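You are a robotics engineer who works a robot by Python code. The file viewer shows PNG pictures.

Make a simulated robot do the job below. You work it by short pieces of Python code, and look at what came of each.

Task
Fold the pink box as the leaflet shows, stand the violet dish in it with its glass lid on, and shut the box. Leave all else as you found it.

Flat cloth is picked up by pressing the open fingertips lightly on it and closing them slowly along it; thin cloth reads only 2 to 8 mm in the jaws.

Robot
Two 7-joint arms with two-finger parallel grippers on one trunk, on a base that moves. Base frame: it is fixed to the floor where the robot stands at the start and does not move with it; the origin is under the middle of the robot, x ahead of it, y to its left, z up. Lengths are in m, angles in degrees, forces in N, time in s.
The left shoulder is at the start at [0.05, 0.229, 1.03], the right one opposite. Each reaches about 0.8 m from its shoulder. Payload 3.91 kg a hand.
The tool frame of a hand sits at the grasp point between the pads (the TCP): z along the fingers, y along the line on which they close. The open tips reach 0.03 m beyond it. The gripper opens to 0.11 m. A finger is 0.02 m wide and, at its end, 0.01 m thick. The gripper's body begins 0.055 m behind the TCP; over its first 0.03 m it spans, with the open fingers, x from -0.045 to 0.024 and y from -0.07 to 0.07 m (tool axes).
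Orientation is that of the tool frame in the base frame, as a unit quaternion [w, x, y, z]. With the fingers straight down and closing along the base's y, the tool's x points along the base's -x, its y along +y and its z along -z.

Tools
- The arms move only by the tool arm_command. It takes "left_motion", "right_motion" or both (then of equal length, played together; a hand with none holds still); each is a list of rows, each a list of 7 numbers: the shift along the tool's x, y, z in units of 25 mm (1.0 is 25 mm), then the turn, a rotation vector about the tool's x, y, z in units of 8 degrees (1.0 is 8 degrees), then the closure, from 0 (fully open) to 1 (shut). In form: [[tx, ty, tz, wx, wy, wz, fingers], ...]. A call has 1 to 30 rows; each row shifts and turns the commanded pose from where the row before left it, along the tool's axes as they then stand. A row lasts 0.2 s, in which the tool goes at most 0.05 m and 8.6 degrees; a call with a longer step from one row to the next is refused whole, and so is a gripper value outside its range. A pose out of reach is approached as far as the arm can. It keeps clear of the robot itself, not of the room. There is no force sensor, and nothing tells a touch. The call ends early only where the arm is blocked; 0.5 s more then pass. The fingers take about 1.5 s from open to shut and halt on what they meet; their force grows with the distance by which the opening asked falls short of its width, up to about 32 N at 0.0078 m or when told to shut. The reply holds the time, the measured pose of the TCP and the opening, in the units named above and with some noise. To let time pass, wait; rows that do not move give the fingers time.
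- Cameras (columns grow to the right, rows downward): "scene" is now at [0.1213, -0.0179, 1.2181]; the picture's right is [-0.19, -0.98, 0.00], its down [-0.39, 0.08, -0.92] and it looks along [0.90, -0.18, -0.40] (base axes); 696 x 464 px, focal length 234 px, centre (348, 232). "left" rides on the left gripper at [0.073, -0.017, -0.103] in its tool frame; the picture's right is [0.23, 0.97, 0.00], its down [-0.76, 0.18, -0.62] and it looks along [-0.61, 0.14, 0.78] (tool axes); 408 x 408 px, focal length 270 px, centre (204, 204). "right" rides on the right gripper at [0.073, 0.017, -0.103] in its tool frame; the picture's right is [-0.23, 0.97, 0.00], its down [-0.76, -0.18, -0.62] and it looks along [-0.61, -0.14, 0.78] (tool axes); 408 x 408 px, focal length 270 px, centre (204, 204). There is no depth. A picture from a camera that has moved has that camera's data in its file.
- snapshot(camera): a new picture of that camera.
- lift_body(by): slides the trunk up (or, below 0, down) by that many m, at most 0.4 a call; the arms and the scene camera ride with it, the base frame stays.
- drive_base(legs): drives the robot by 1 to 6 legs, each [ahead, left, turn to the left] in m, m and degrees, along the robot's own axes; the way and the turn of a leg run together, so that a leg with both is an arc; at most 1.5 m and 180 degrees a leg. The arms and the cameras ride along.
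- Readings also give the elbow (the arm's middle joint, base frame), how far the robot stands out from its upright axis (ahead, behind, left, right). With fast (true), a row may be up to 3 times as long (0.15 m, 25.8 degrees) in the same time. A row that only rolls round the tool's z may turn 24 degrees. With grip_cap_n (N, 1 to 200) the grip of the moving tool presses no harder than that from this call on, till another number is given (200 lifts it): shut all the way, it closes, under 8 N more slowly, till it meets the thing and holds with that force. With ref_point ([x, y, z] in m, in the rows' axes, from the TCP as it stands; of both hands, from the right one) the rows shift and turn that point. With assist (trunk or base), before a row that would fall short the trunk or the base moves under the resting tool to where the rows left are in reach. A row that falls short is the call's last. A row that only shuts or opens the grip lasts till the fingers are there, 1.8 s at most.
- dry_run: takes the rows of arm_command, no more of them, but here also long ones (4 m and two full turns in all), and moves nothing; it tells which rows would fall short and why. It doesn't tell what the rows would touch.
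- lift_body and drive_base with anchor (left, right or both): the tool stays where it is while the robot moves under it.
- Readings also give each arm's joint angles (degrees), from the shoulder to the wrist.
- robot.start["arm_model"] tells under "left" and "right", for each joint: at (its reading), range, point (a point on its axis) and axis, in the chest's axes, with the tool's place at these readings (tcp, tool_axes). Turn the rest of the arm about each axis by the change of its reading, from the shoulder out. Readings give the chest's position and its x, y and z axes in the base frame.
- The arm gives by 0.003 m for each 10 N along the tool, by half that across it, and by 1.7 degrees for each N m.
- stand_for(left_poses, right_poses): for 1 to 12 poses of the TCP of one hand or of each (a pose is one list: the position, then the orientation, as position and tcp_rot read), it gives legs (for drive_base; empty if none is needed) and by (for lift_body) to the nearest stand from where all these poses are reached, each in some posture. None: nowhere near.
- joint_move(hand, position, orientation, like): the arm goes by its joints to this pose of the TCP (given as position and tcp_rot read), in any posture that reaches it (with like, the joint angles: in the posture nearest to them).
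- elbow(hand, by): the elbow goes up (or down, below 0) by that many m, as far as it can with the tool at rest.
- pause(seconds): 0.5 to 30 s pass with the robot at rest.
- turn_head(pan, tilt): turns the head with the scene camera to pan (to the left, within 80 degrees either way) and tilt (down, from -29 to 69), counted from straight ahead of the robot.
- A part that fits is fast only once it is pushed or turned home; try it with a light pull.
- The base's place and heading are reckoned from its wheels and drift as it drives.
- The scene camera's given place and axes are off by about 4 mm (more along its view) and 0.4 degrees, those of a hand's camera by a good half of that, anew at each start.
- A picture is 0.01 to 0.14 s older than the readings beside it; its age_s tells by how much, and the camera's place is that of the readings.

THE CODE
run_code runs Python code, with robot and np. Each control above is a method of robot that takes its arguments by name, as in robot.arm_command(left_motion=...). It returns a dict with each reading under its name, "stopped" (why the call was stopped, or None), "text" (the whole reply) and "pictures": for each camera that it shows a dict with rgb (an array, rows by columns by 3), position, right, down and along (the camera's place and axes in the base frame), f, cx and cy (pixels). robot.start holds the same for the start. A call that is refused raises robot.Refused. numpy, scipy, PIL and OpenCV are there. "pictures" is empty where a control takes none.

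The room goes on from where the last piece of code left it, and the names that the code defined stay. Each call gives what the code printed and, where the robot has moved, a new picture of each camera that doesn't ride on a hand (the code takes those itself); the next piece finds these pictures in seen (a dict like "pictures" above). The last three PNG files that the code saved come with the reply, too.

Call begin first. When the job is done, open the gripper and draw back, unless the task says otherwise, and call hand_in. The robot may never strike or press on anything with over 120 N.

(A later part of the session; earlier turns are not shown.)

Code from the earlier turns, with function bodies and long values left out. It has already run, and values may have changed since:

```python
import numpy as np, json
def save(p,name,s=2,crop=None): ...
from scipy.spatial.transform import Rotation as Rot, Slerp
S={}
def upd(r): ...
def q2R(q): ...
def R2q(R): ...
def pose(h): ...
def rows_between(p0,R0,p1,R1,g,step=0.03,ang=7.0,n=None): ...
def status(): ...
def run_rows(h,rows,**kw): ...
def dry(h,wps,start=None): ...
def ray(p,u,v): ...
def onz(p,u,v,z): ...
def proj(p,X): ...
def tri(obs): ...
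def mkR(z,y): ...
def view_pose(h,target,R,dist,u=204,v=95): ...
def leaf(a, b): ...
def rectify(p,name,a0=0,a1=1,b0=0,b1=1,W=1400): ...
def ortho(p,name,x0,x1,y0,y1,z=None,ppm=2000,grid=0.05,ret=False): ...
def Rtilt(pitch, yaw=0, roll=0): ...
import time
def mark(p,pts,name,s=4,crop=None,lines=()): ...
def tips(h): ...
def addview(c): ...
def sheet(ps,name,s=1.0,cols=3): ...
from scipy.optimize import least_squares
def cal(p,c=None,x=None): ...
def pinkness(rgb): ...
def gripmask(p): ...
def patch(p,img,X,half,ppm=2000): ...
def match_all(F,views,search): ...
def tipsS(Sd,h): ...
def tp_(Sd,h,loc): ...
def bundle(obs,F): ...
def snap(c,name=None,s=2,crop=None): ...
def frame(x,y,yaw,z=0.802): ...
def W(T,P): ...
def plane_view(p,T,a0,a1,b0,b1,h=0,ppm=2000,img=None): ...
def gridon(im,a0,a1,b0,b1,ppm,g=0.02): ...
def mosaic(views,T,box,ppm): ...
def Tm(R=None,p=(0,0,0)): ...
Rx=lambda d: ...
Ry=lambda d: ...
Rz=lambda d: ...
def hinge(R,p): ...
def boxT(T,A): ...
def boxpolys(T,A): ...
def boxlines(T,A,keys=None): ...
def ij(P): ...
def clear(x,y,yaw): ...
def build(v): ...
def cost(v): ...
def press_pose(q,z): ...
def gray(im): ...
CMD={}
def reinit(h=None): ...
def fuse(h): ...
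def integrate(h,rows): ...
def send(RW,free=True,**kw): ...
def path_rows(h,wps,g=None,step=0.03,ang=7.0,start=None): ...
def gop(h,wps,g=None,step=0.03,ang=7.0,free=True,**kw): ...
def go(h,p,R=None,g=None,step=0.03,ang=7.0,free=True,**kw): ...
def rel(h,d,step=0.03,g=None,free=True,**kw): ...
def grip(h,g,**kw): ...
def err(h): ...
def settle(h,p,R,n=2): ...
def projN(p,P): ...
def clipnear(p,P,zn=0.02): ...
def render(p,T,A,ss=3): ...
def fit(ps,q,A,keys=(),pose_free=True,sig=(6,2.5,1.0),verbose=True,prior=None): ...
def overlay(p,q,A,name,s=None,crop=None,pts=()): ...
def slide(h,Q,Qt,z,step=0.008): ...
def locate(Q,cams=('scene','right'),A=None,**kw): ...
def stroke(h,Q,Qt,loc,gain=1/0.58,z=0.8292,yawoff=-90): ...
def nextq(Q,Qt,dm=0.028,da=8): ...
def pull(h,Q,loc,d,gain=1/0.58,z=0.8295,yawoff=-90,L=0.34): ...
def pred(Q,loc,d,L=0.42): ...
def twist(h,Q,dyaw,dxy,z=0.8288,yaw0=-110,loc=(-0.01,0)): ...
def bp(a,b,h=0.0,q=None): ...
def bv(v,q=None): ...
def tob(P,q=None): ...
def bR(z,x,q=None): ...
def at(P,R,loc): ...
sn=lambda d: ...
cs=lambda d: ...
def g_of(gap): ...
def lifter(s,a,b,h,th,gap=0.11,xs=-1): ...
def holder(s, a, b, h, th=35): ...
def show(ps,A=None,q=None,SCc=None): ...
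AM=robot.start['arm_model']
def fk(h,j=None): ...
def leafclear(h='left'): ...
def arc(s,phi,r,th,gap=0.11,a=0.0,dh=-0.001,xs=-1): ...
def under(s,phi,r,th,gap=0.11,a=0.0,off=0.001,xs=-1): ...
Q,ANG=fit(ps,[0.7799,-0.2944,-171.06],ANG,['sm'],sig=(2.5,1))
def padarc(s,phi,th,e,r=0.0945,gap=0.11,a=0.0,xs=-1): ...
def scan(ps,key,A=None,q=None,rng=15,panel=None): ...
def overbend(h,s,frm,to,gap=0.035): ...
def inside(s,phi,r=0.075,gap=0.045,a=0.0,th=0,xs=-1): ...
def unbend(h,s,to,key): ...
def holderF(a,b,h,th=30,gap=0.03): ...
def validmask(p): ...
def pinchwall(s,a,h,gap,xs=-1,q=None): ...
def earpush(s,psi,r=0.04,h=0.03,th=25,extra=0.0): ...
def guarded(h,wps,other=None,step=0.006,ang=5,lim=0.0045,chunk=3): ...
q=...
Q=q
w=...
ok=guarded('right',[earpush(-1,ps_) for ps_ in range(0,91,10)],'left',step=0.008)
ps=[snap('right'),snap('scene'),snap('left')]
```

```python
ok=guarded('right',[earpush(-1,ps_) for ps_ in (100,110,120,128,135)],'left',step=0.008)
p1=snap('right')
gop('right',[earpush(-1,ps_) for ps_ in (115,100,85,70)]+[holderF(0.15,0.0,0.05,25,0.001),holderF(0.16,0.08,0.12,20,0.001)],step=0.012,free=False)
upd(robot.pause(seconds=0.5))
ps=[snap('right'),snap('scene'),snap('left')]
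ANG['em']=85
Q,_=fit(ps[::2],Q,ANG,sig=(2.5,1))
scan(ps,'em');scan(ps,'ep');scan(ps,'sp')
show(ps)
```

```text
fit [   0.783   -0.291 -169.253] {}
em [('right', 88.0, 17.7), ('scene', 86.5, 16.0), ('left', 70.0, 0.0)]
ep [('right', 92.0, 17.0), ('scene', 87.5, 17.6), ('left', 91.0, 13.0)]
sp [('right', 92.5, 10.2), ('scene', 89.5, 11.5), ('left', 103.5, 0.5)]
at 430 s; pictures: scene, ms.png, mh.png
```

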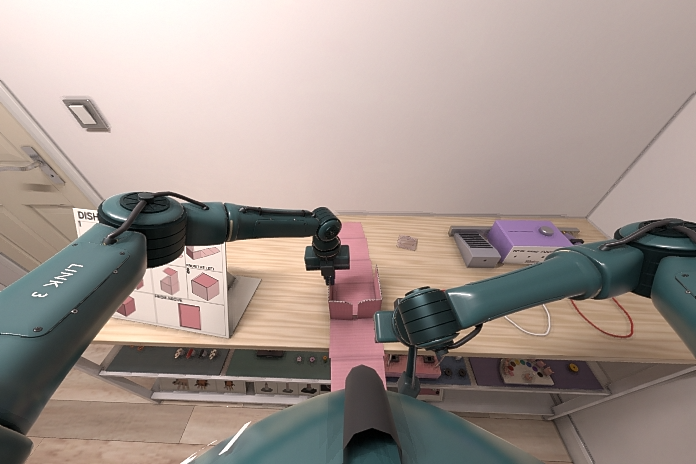

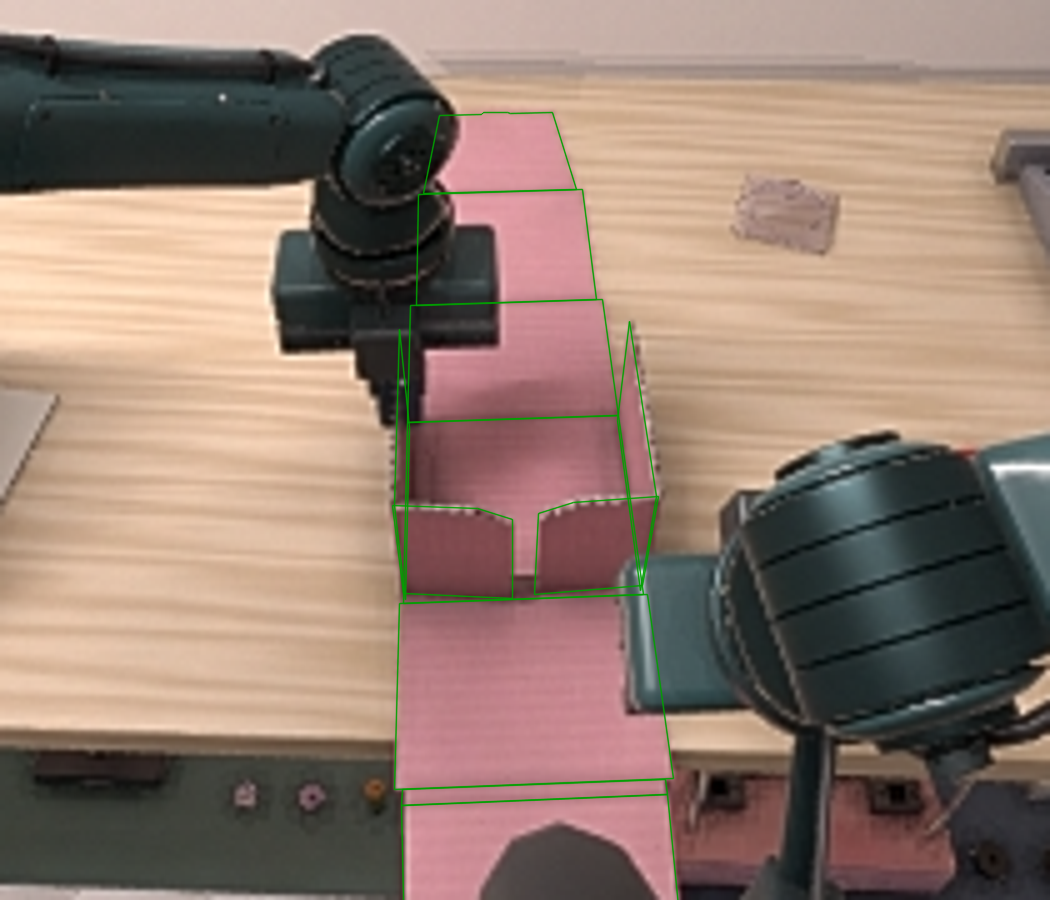

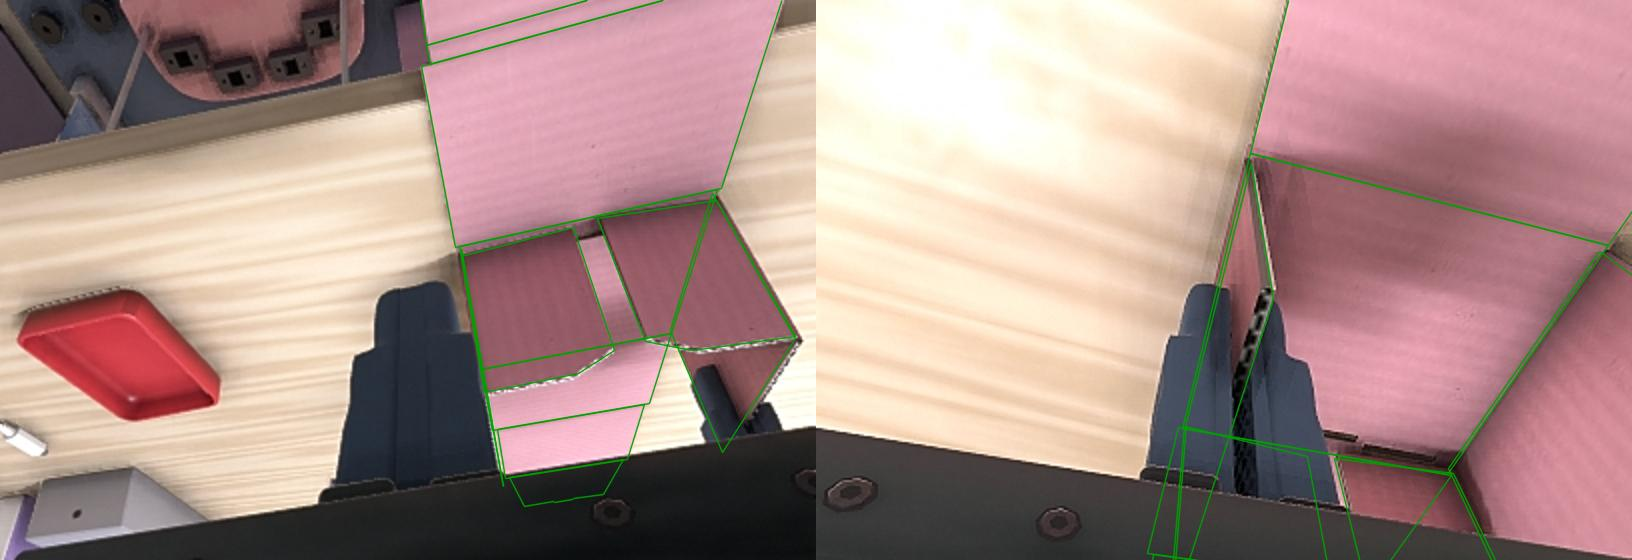

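```python
ANG.update(em=88,ep=89,sp=90,sm=90)
RF=bR((-0.5,-0.8,-0.33),(0,0,-1))
def ftip(a,b,h,R=None): 
    p,R=at(bp(a,b,h),RF if R is None else R,(0,0,0.03)); return p,R,0.99
def farc(phi,r,b=0.04,off=0.014): return ftip(0.0595+r*cs(phi)+off*sn(phi),b,-0.001+r*sn(phi)-off*cs(phi))
w=[ftip(0.19,0.11,0.08),ftip(0.205,0.10,-0.02),ftip(0.175,0.045,-0.034)]
arcw=[farc(0,0.115,off=0.02),farc(15,0.112,off=0.02),farc(30,0.105,off=0.018),farc(45,0.095,off=0.016),farc(60,0.085),farc(75,0.082),farc(88,0.08)]
print(dry('right',w+arcw))
gop('right',w[:1]); status(); print(S['right_elbow'])
ps=[snap('right'),snap('scene')]
save(ps[0],'r.png',2)
```

```text
right hand would fall short: row 3, 4, 5, 6, 7, 8, 9, 10, 11, 12, 13 (row 3: joint 5 at its end (1 is at the shoulder); short by 0.005 m and 3.0 degrees; another posture of the arm reaches the last pose; with assist the robot looks for a place from which the rows are in reach)
!! right off by [23.1 40.8 44.9]
left [ 0.7975 -0.222   0.8863] z [ 0.  0. -1.] y [ 0.179 -0.984  0.   ] gap 0.0025 j [82.6, 12.8, -113.2, 69.2, 91.9, -64.2, -120.6]
right [ 0.6297 -0.4201  0.9368] z [ 0.458  0.329 -0.826] y [-0.457  0.884  0.099] gap 0.0 j [61.3, 49.8, -104.3, 139.8, -163.5, 71.4, -94.1]
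base [0.2981, -0.3601, 8.4] chest [0.2966, -0.3576, 1.2541] t 431.1
[0.5959, -0.7719, 1.1436]
at 431 s; pictures: scene, r.png
```

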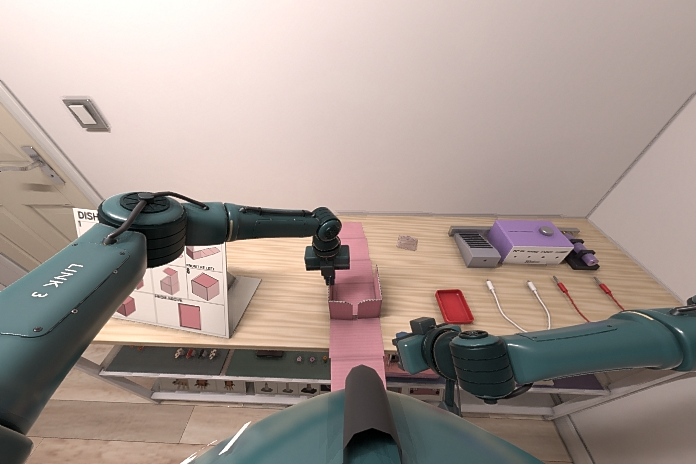

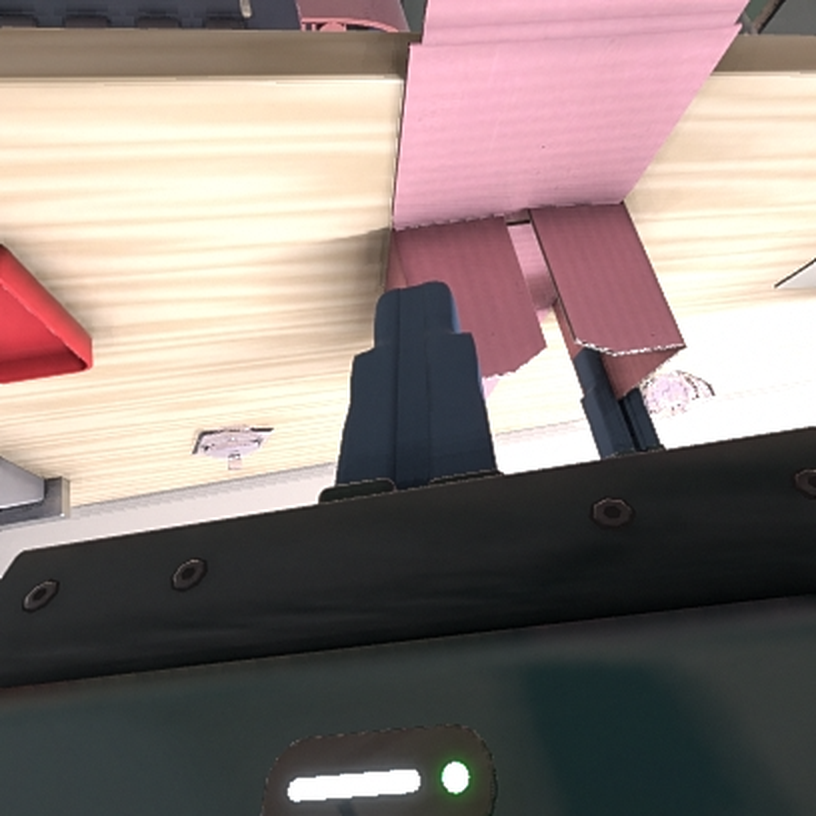

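```python
reinit('right')
def fkT(h,j,C=None):
    m=AM[h];T=np.eye(4);pts=[]
    for i in range(7):
        pts.append(W(T,m['point'][i]))
        T=T@hinge(Rot.from_rotvec(np.array(m['axis'][i])/np.linalg.norm(m['axis'][i])*np.radians(j[i]-m['at'][i])).as_matrix(),m['point'][i])
    if C is None: C=Tm(np.array(S['chest axes']).T,S['chest position'])
    return C@T@Tm(np.array(m['tool_axes']).T,m['tcp']),np.array([W(C,p) for p in pts])
def ik(h,p,R,j0,C=None,wreg=1e-4):
    lo,hi=np.array(AM[h]['range']).T; j0=np.clip(j0,lo+1.5,hi-1.5)
    def f(j):
        T,_=fkT(h,j,C); return np.r_[(T[:3,3]-p)*5,Rot.from_matrix(T[:3,:3].T@R).as_rotvec(),(j-j0)*wreg]
    s=least_squares(f,j0,bounds=(lo+1,hi-1),x_scale=30,max_nfev=40)
    return s.x,np.linalg.norm(s.fun[:6])
def margin(h,j):
    lo,hi=np.array(AM[h]['range']).T; return float(np.min(np.minimum(j-lo,hi-j)))
def postures(h,p,R,n=30,C=None,seed=0):
    rs=np.random.RandomState(seed);out=[]
    for i in range(n):
        j0=np.array([rs.uniform(0,100),rs.uniform(0,80),rs.uniform(-110,20),rs.uniform(30,120),rs.uniform(-130,130),rs.uniform(-80,80),rs.uniform(-130,130)])
        j,e=ik(h,p,R,j0,C)
        if e<0.01: out.append((margin(h,j),j,fkT(h,j,C)[1][3]))
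    return sorted(out,key=lambda t:-t[0])
def follow(h,wps,j,C=None):
    mm=999;me=0
    for w_ in wps:
        j,e=ik(h,w_[0],w_[1],j,C);mm=min(mm,margin(h,j));me=max(me,e)
    return mm,me,j
_send=send
def send(RW,free=True,**kw):
    r=_send(RW,free,**kw)
    for h in RW:
        if np.linalg.norm(pose(h)[0]-CMD[h][0])>0.015:
            print(r['text'][:600]); reinit(h); raise RuntimeError('far off')
    return r
def cgop(h,wps,**kw):
    t=dry(h,wps)
    if not t.startswith('every'): print(t); raise RuntimeError('dry run')
    return gop(h,wps,**kw)
T,_=fkT('right',S['right_joint angles']);print(T[:3,3]-pose('right')[0],np.degrees(Rot.from_matrix(T[:3,:3].T@pose('right')[1]).magnitude()))
t0=time.time()
for m,j,e in postures('right',*w[0][:2],n=24)[:10]:
    mm,me,j2=follow('right',w[1:]+arcw,j);print(round(m),np.round(j),np.round(e,2),'| path',round(mm),round(me,3),np.round(j2))
print(time.time()-t0)
```

```text
[-0.00079074  0.00211379  0.00048824] 0.04996862692872065
25 [-31.  43. -13. 119. 104. -30. -85.] [ 0.31 -0.8   1.05] | path 34 0.0 [ -4.  28. -25. 106.  81. -35. -63.]
25 [-31.   3.  13. 119.  79. -71. -84.] [ 0.24 -0.62  0.98] | path 17 0.0 [-10.  -5.   4. 106.  63. -69. -76.]
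25 [-33.  31.  -5. 119.  94. -42. -82.] [ 0.28 -0.75  1.02] | path 34 0.0 [ -8.  18. -15. 106.  75. -46. -66.]
25 [-33.  31.  -5. 119.  95. -42. -82.] [ 0.28 -0.75  1.02] | path 34 0.0 [ -8.  18. -15. 106.  75. -46. -66.]
25 [ 34.  70. -98. 119.  63.  20. -24.] [ 0.49 -0.85  1.15] | path 34 0.0 [ 40.  52. -89. 106.  76.   7. -27.]
25 [ 19.  70. -81. 119.  51.  16. -15.] [ 0.46 -0.85  1.14] | path 34 0.0 [ 34.  51. -81. 106.  57.   4. -11.]
25 [  50.   69. -117.  119.   72.   26.  -30.] [ 0.51 -0.84  1.16] | path 29 0.0 [  53.   51. -105.  106.   88.   16.  -33.]
25 [-33.  12.   7. 119.  84. -62. -82.] [ 0.24 -0.66  0.99] | path 25 0.0 [-11.   3.  -2. 106.  67. -62. -73.]
25 [  8.  69. -68. 119.  38.  13.  -3.] [ 0.45 -0.85  1.13] | path 34 0.0 [ 32.  51. -79. 106.  41.   3.   4.]
25 [ -5.  67. -53. 119.  10.  11.  22.] [ 0.42 -0.85  1.12] | path 34 0.0 [ 30.  51. -76. 106.  13.   2.  31.]
7.807490348815918
at 431 s; pictures: none, as the robot has not moved
```

```python
p0,R0=CMD['right']
cgop('right',[(p0+[0.02,-0.02,0.02],Rtilt(25,20))])
r=upd(robot.elbow(hand='right',by=-0.15));print(r['stopped'],S['right_joint angles'],S['right_elbow']);reinit('right')
print(dry('right',w+arcw))
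```

```text
None [18.9, 36.9, -49.0, 138.2, -158.7, 100.1, -128.7] [0.5023, -0.7342, 1.0143]
every row is in reach
at 434 s; pictures: scene
```

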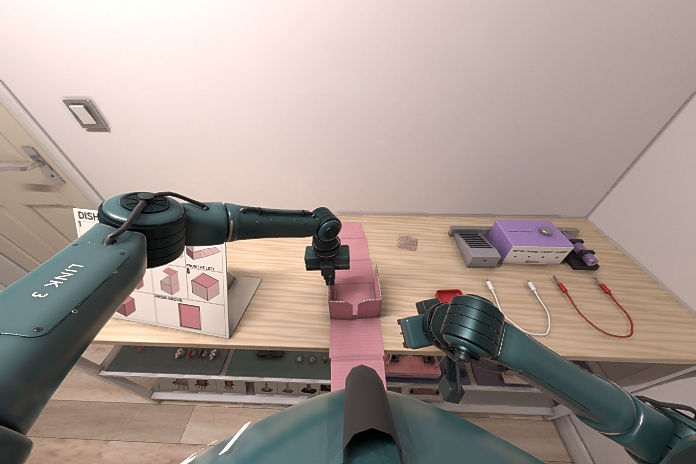

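```python
cgop('right',w[:1],step=0.02);print(S['right_joint angles'],S['right_elbow'])
cgop('right',w[1:2],step=0.015);print(S['right_joint angles'],S['right_elbow'],np.round([tob(p) for p in fk('right')[3:]],3))
ps=[snap('right'),snap('scene')]
show(ps,SCc=(300,270,560,460))
```

```text
[-2.0, 67.4, -55.6, 119.6, -164.0, -10.3, -163.0] [0.4274, -0.8533, 1.1201]
[-0.7, 54.9, -63.5, 99.5, -165.0, -20.6, -169.7] [0.4202, -0.8184, 1.0615] [[ 0.453  0.451  0.258]
 [ 0.409  0.406  0.183]
 [ 0.315  0.278  0.054]
 [ 0.288  0.234  0.036]
 [ 0.221  0.126 -0.008]]
at 438 s; pictures: scene, ms.png, mh.png
```

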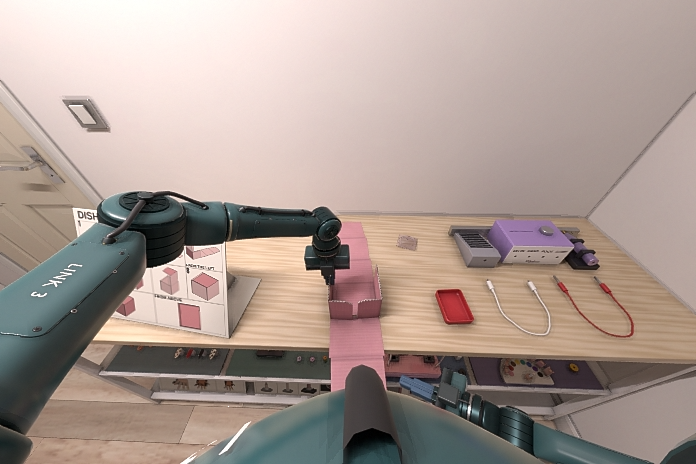

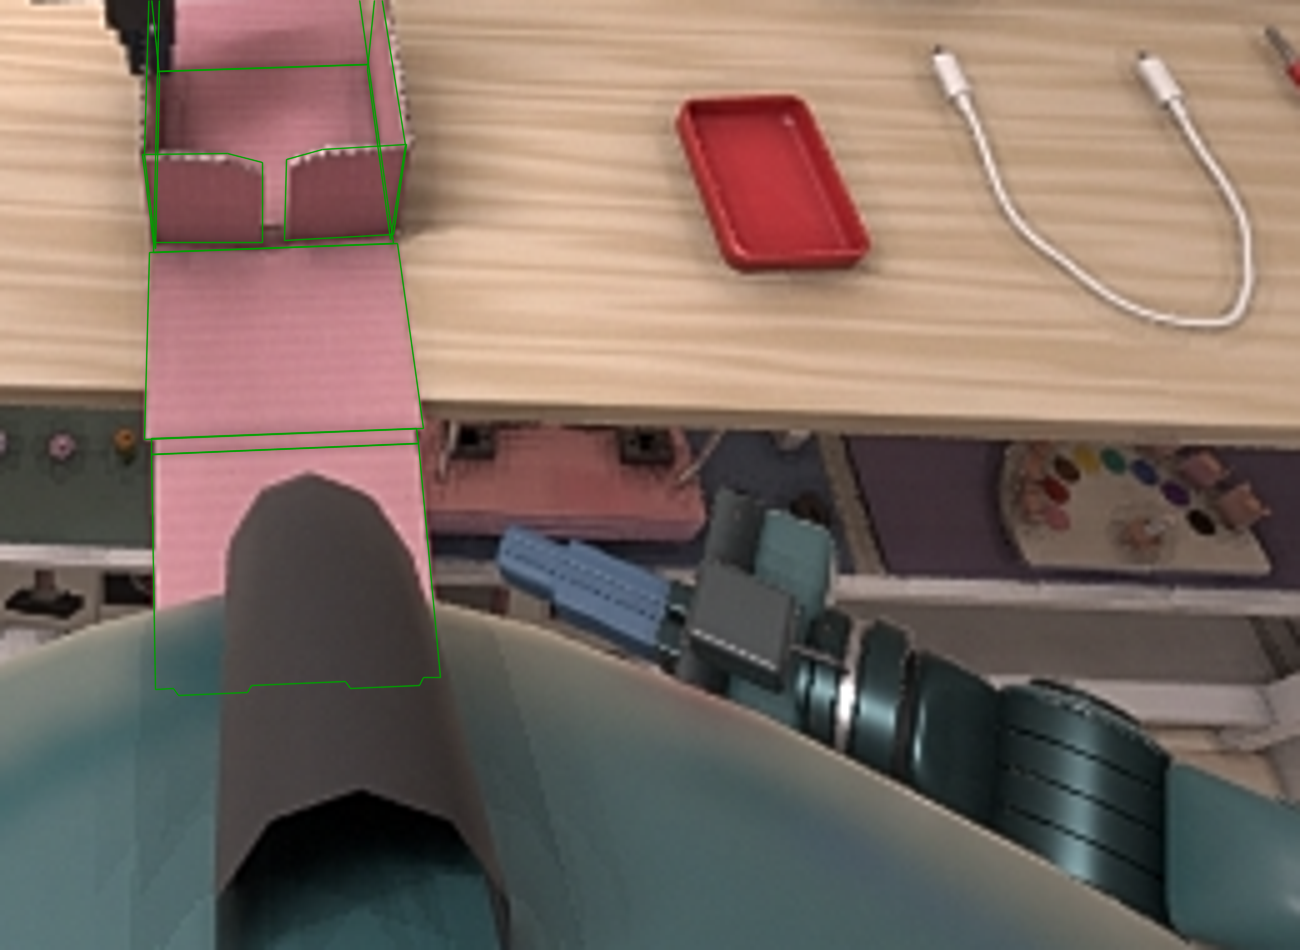

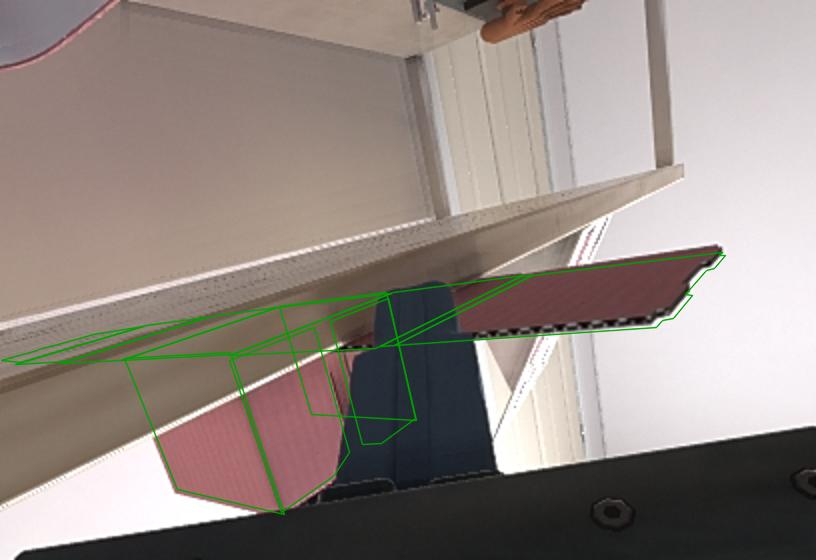

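```python
t=dry('right',w[2:]+arcw);print(t)
if t.startswith('every'):
    gop('right',w[2:],step=0.012); print(err('right'),S['right_joint angles'])
    ok=guarded('right',arcw[:4],'left',step=0.01)
    print(ok,S['right_joint angles'])
    ps=[snap('right'),snap('scene'),snap('left')]
    show(ps,dict(ANG,front=45),SCc=(270,220,480,400))
```

```text
every row is in reach
(array([1.2, 0.4, 0.4]), array([0.2, 0.1, 0.2])) [5.5, 45.0, -66.9, 94.4, -165.0, -14.8, -170.1]
True [12.8, 51.8, -66.3, 110.5, -160.8, -2.0, -165.9]
at 444 s; pictures: scene, ms.png, mh.png
```

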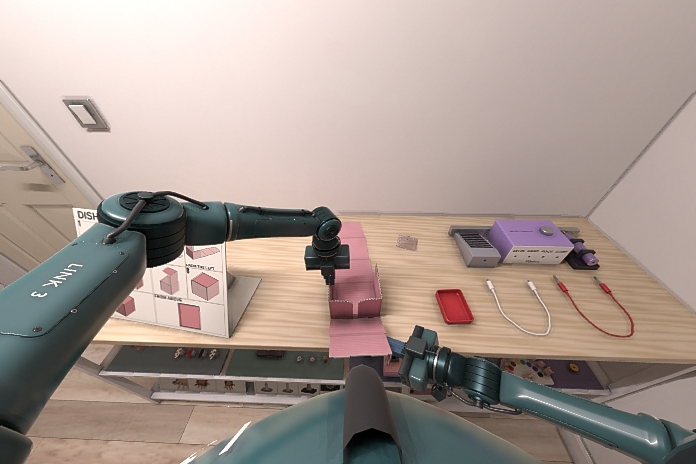

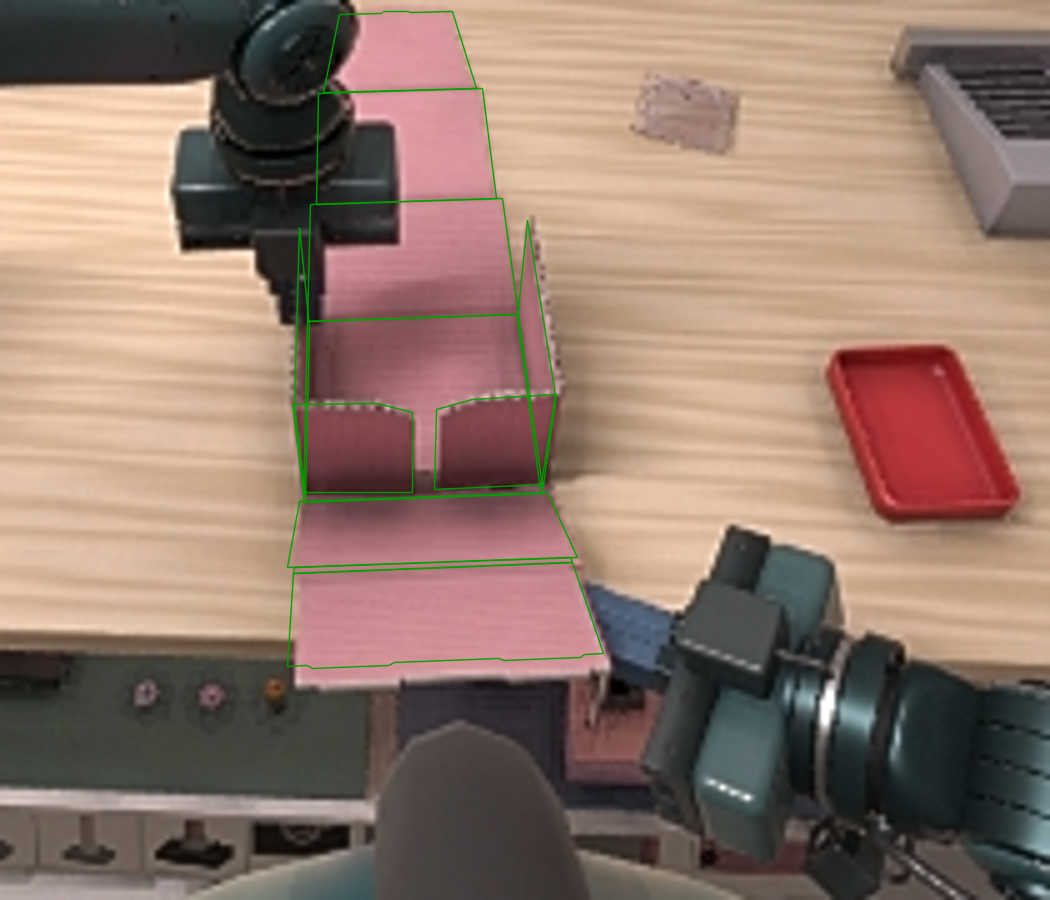

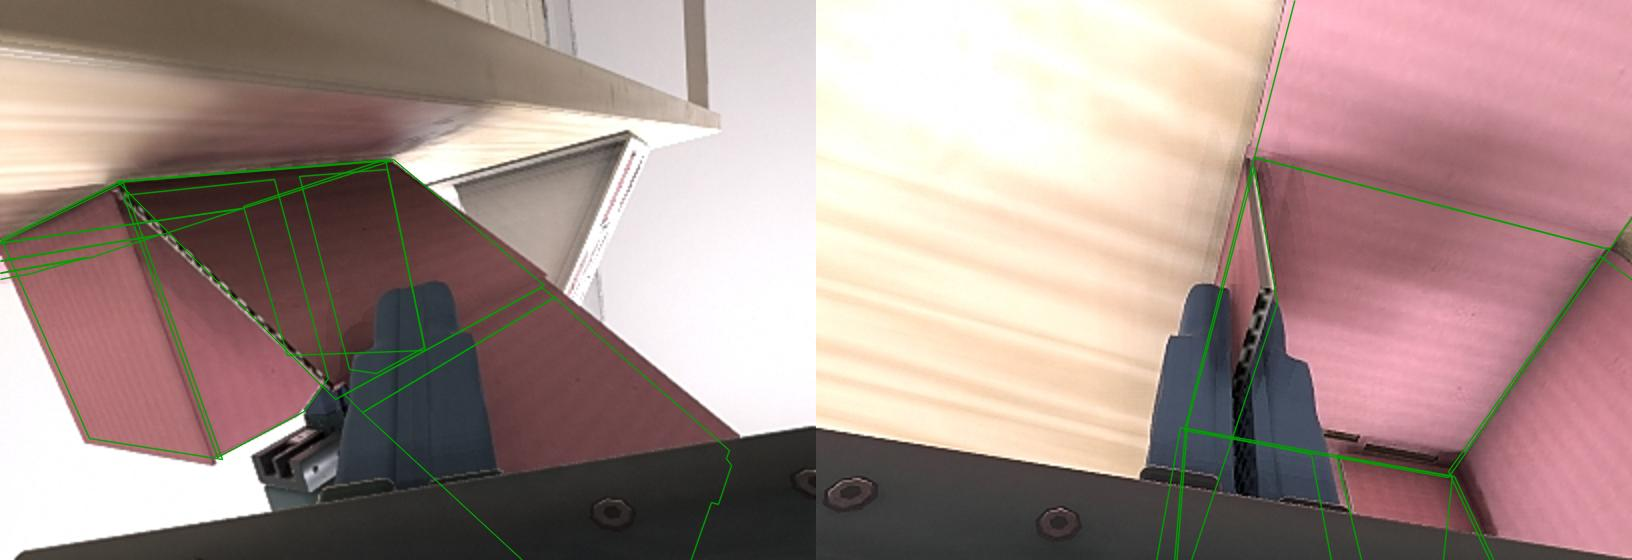

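```python
t=dry('right',arcw[4:]);print(t)
if t.startswith('every'):
    ok=guarded('right',arcw[4:],'left',step=0.008)
    print(ok,S['right_joint angles'],err('left'),err('right'))
    ps=[snap('right'),snap('scene'),snap('left')]
    show(ps,dict(ANG,front=87),SCc=(270,220,480,400))
```

```text
every row is in reach
True [30.8, 50.8, -76.6, 106.1, -156.0, -1.8, -159.8] (array([-0.3,  0.3, -1.5]), array([ 0. , -0.1,  0.3])) (array([0.2, 1.4, 0. ]), array([-0. ,  0.1, -0. ]))
at 447 s; pictures: scene, ms.png, mh.png
```

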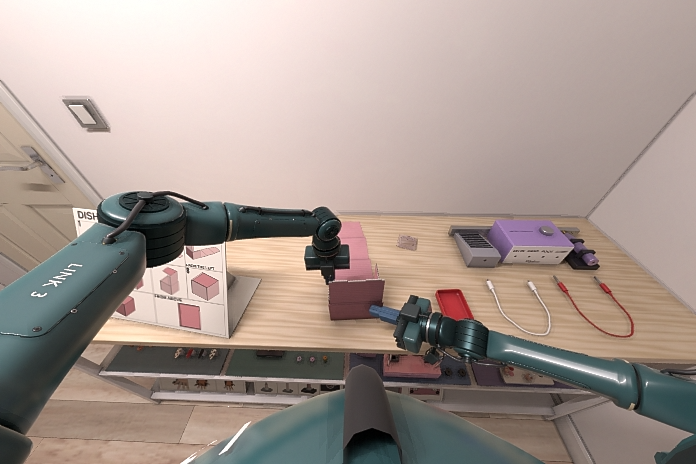

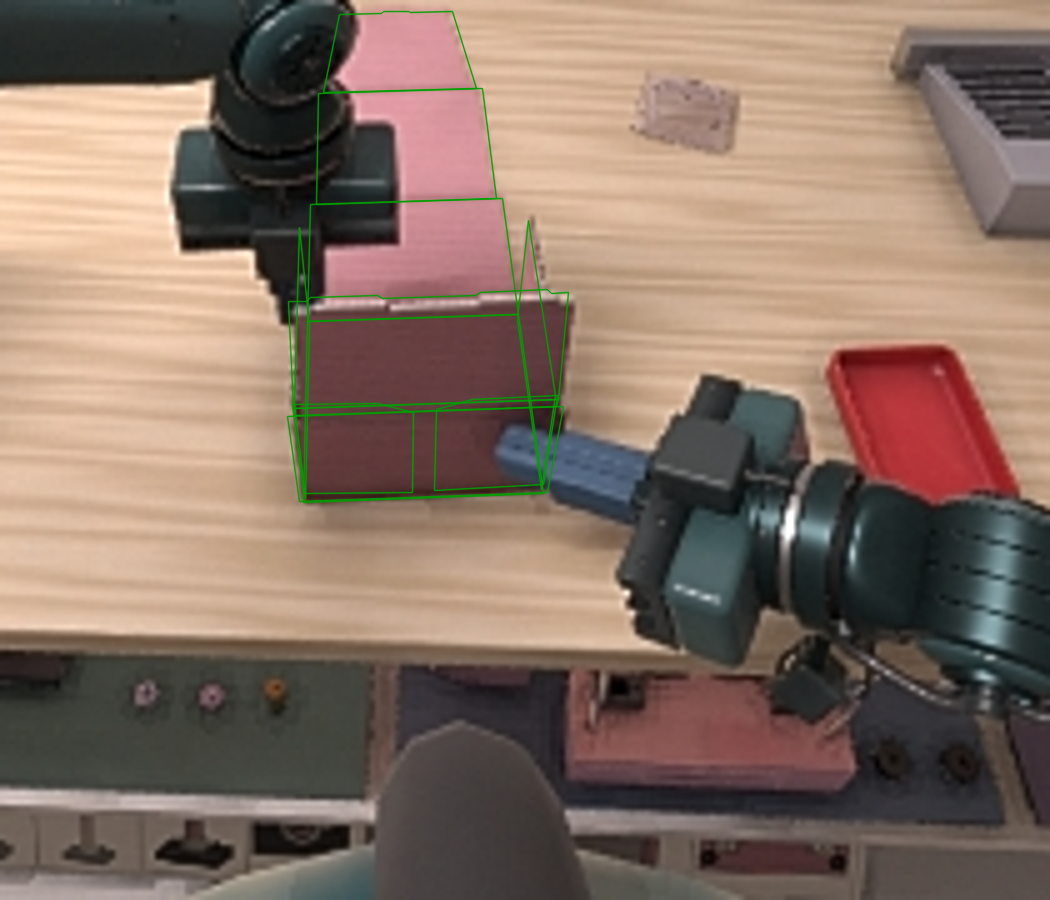

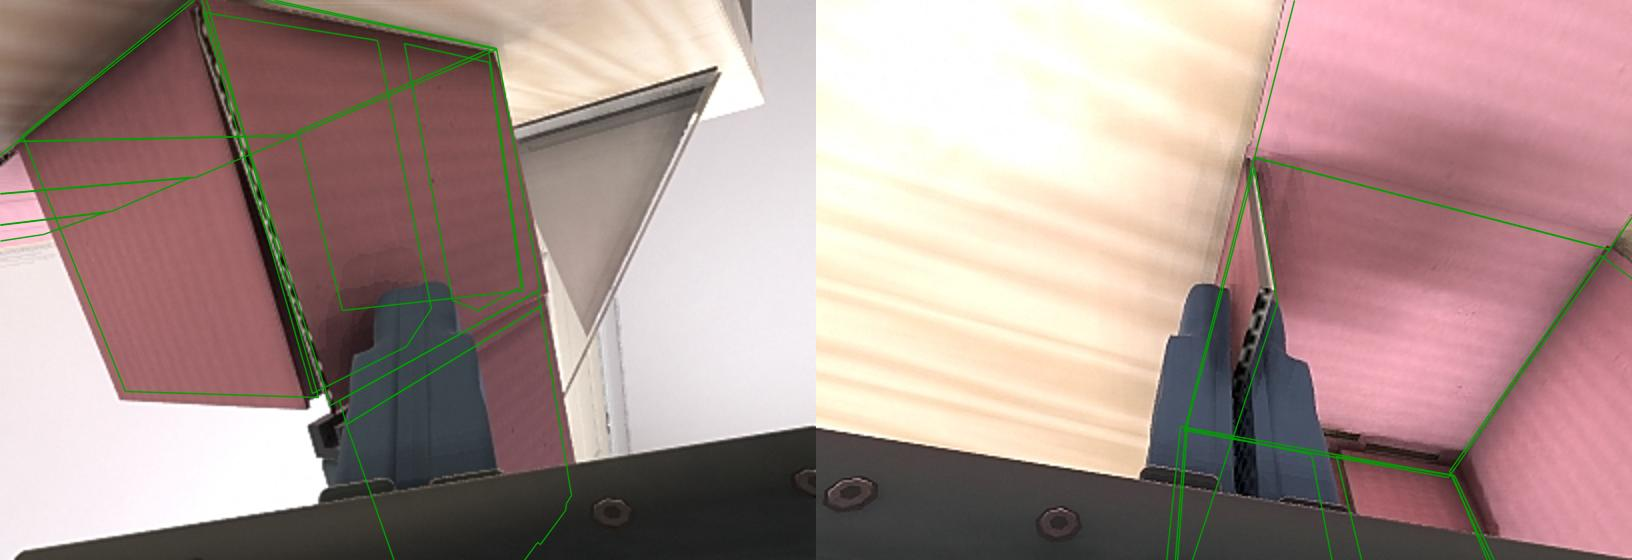

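```python
ok=guarded('right',[farc(90.5,0.08)],'left',step=0.003)
upd(robot.pause(seconds=1))
cgop('right',[farc(75,0.08),farc(60,0.08),farc(48,0.08),farc(42,0.085,b=0.07,off=0.02),ftip(0.17,0.13,0.07),ftip(0.16,0.17,0.16)],step=0.012,free=False)
ps=[snap('right'),snap('scene'),snap('left')]
_,A=fit(ps[:2],Q,dict(ANG,front=55),['front'],pose_free=False)
show(ps,A,SCc=(270,220,480,400));status()
```

```text
fit [   0.783   -0.291 -169.253] {'front': 54.2}
left [ 0.7969 -0.222   0.8853] z [ 0.002  0.    -1.   ] y [ 0.177 -0.984  0.   ] gap 0.0025 j [82.7, 12.8, -113.2, 69.3, 92.0, -64.3, -120.5]
right [ 0.647  -0.5159  0.9716] z [ 0.345  0.878 -0.332] y [-0.931  0.366  0.002] gap 0.0 j [15.7, 85.8, -64.6, 125.6, -158.7, -17.6, -152.6]
base [0.2981, -0.3601, 8.4] chest [0.2964, -0.36, 1.2525] t 454.2
at 454 s; pictures: scene, ms.png, mh.png
```

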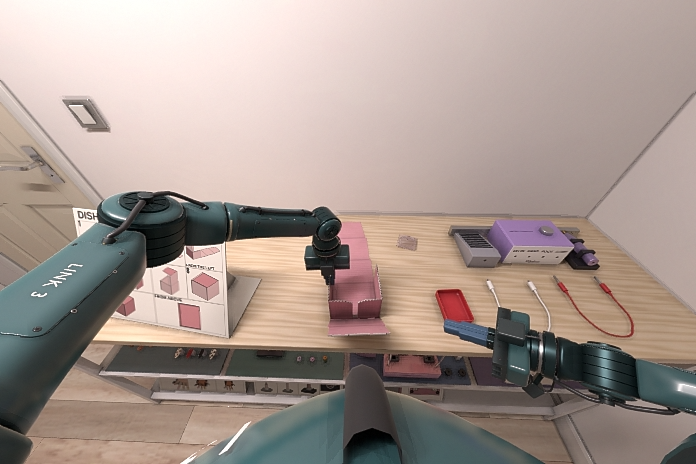

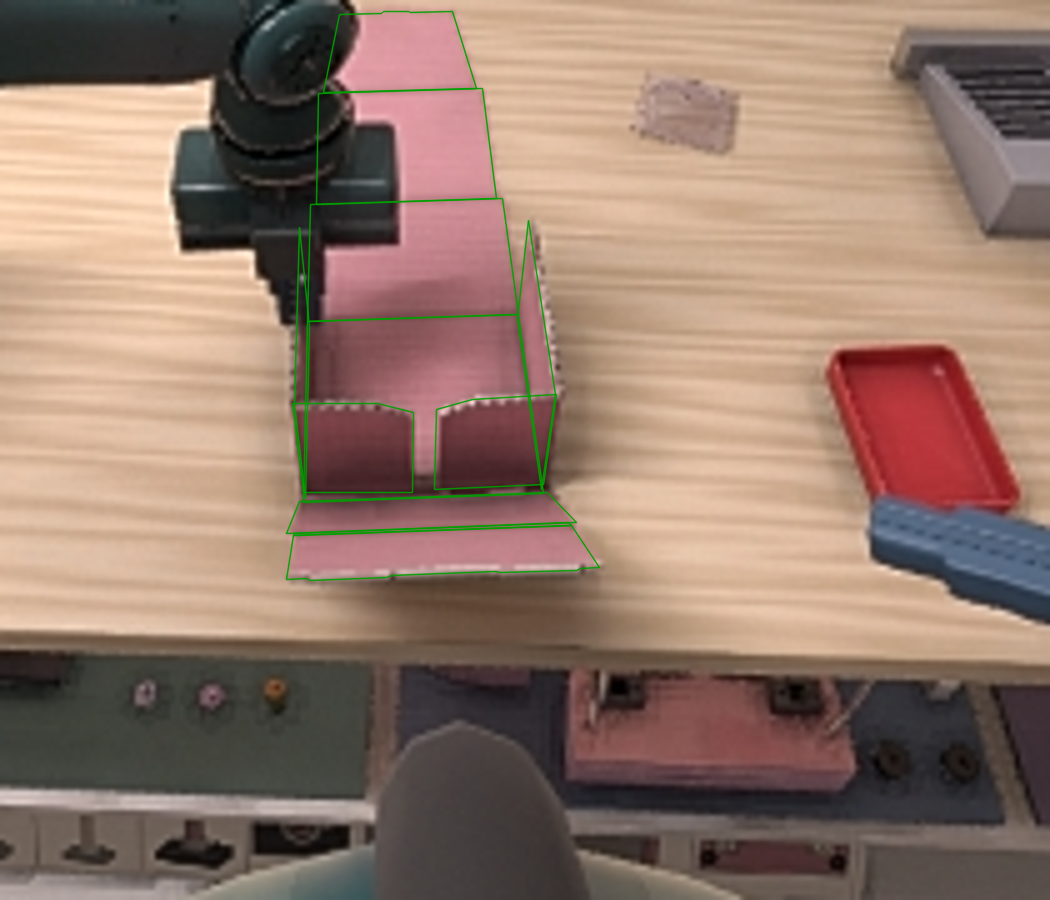

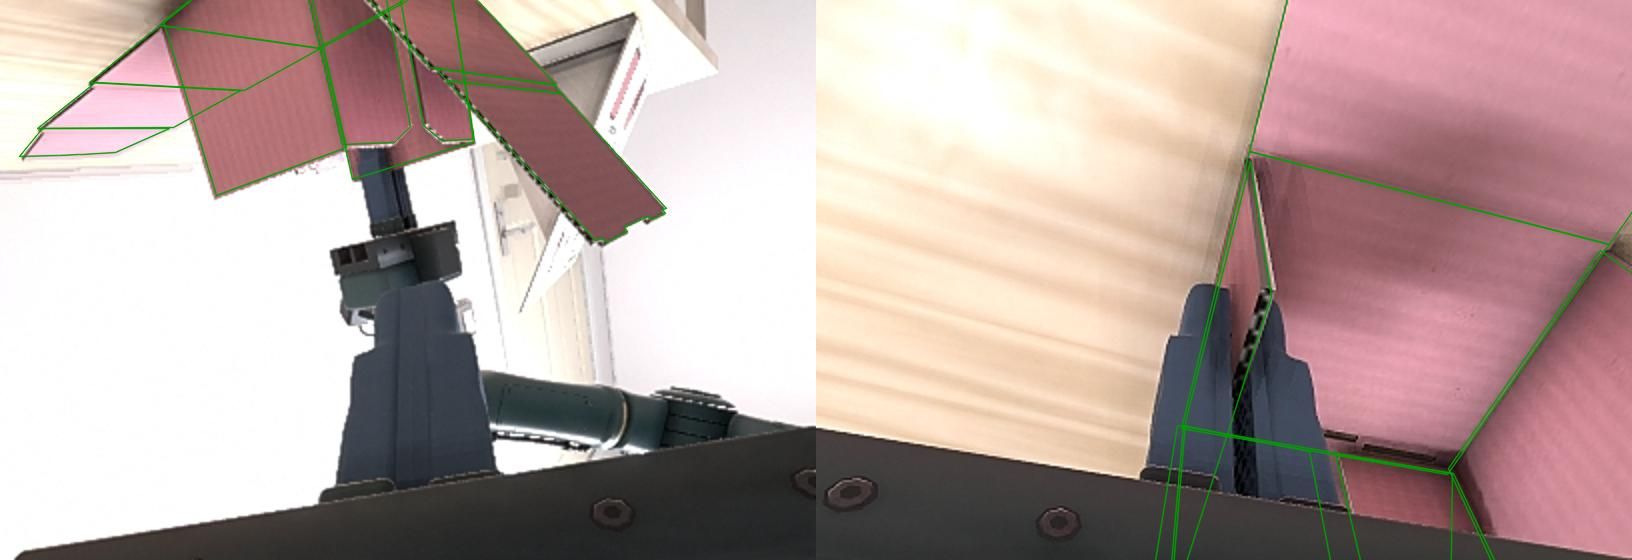

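```python
ANG['front']=54
cgop('right',[([0.62,-0.70,1.06],None)])
def jmove(h,p,R,like):
    r=upd(robot.joint_move(hand=h,position=[float(x) for x in p],orientation=R2q(R),like=[float(x) for x in like]))
    print(r['stopped'],S[h+'_joint angles'],S[h+'_elbow']); reinit(h); return r
Rp=Rtilt(0,-172); Rp=Rz(8.4)@Rx(40)@Rz(-8.4)@Rp; print(np.round(Rp,2))
j,e=ik('right',np.array([0.72,-0.70,1.06]),Rp,np.array([50,70,-55,95,-75,66,12.]));print(np.round(j),e)
jmove('right',[0.72,-0.70,1.06],Rp,j)
OUT=np.vstack([np.linspace(a,b,8) for a,b in boxlines(np.eye(4),ANG,['bottom','back','lid','tuck'])]+[np.linspace([0.085,-0.068,0],[0.085,0.068,0],8)])[:,:2]
RP=np.array([Q,(0.785,-0.335,-160),(0.78,-0.38,-140),(0.775,-0.395,-115),(0.775,-0.395,-81.6)])
print([round(min(clear(*(RP[i]*(1-t)+RP[i+1]*t)) for t in np.linspace(0,1,12)),3) for i in range(len(RP)-1)])
```

```text
[[ 0.99  0.1  -0.09]
 [ 0.14 -0.76  0.64]
 [-0.   -0.64 -0.77]]
[ 48.  90. -57.  97. -51.  79.   0.] 2.7998958817802788e-05
None [39.1, 89.7, -47.5, 97.0, -50.9, 78.7, 0.6] [0.4468, -0.8851, 1.2495]
[np.float64(0.051), np.float64(0.052), np.float64(0.034), np.float64(0.034)]
at 460 s; pictures: scene
```

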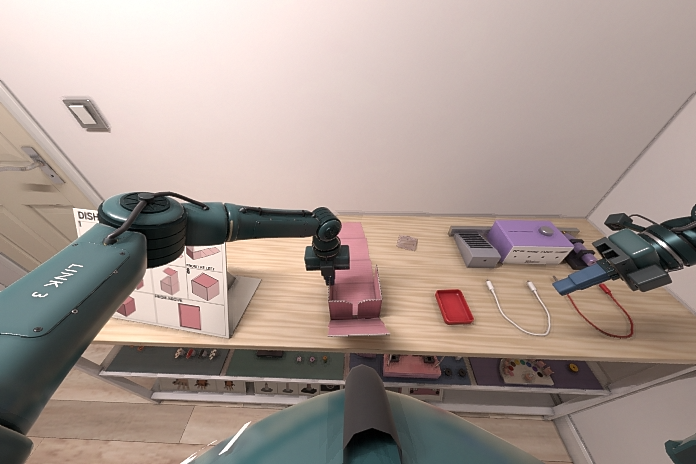

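```python
def carry(h,Q0,qs,dz=0.0):
    p,R=CMD[h];out=[]
    for q in qs:
        D=frame(*q)@np.linalg.inv(frame(*Q0)); out.append((W(D,p)+[0,0,dz],D[:3,:3]@R))
    return out
qs=np.vstack([np.linspace(RP[i],RP[i+1],5)[1:] for i in range(len(RP)-1)])
wc=carry('left',Q,qs,0.001)
print(dry('left',wc))
rel('left',[0,0,0.001],free=False)
gop('left',wc[:8],step=0.008,ang=3,free=False);print(err('left'))
p=snap('scene');overlay(p,qs[7],ANG,'m.png',3,(180,180,560,400))
```

```text
every row is in reach
(array([-1.1, -1.2, -1.3]), array([ 0.3, -0.1,  0. ]))
at 464 s; pictures: scene, m.png
```

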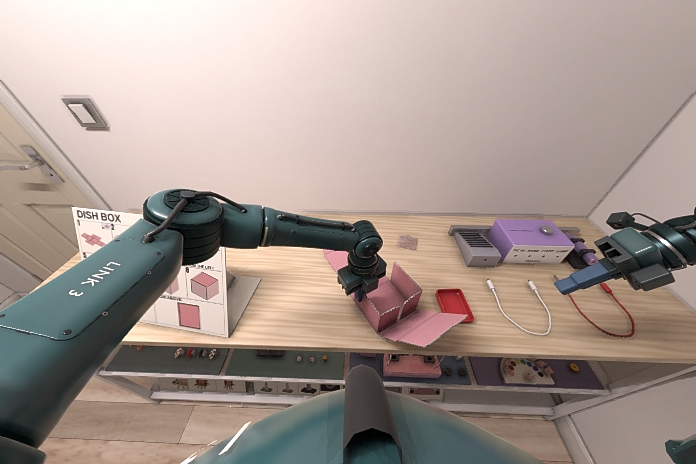

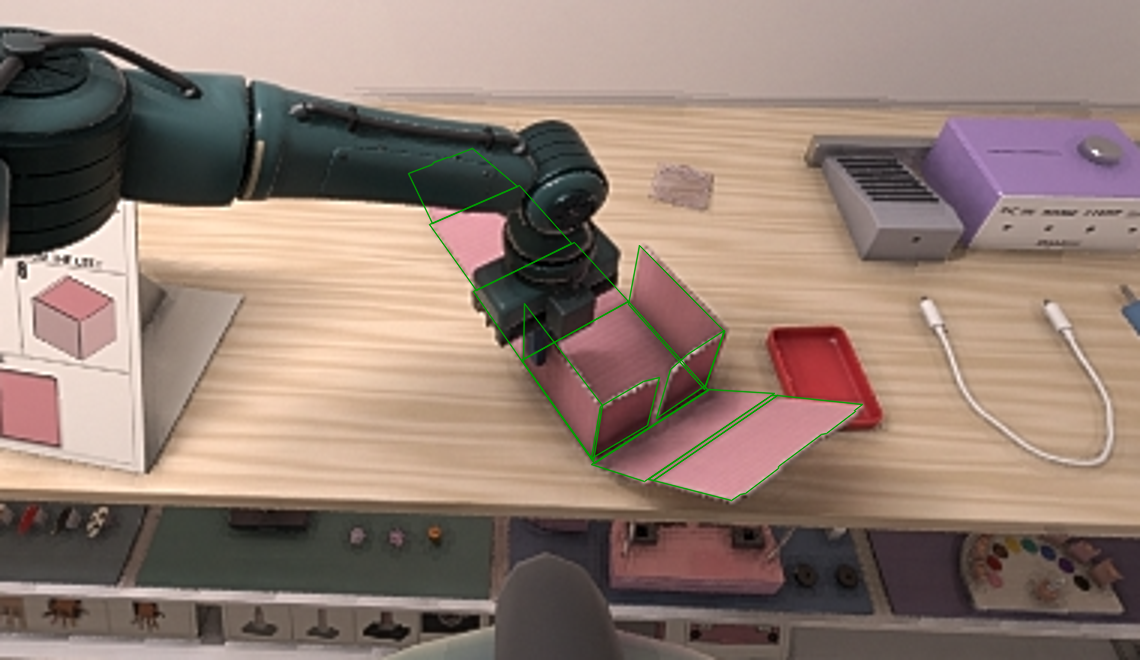

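```python
gop('left',wc[8:],step=0.008,ang=3,free=False);print(err('left'))
Q=RP[-1].copy()
rel('left',[0,0,-0.001],free=False)
grip('left',g_of(0.02),grip_cap_n=200)
rel('left',[0,0,0.07],step=0.015,free=False)
cgop('left',[(pinchwall(-1,-0.02,0.17,0.1)[0]+bv((0,0.05,0)),pinchwall(-1,0,0,0)[1],0.0)])
upd(robot.pause(seconds=0.5))
ps=[snap('left'),snap('scene')]
Q,_=fit(ps,Q,ANG,sig=(2.5,1))
SCB=(230,200,510,400)
show(ps,SCc=SCB);status()
```

```text
(array([-1. , -0.9,  0.4]), array([ 0.3, -0. ,  0.1]))
fit [  0.776   -0.3946 -82.072 ] {}
left [ 0.757  -0.3766  1.0023] z [-0.002  0.001 -1.   ] y [ 0.989  0.147 -0.001] gap 0.1097 j [91.6, -3.1, -104.2, 73.1, 95.9, -77.1, -14.7]
right [ 0.7199 -0.7006  1.06  ] z [-0.09   0.633 -0.769] y [ 0.108 -0.761 -0.639] gap 0.0 j [39.0, 90.0, -47.7, 97.2, -50.7, 78.5, 0.4]
base [0.2981, -0.3601, 8.4] chest [0.2983, -0.3588, 1.2546] t 473.5
at 473 s; pictures: scene, ms.png, mh.png
```

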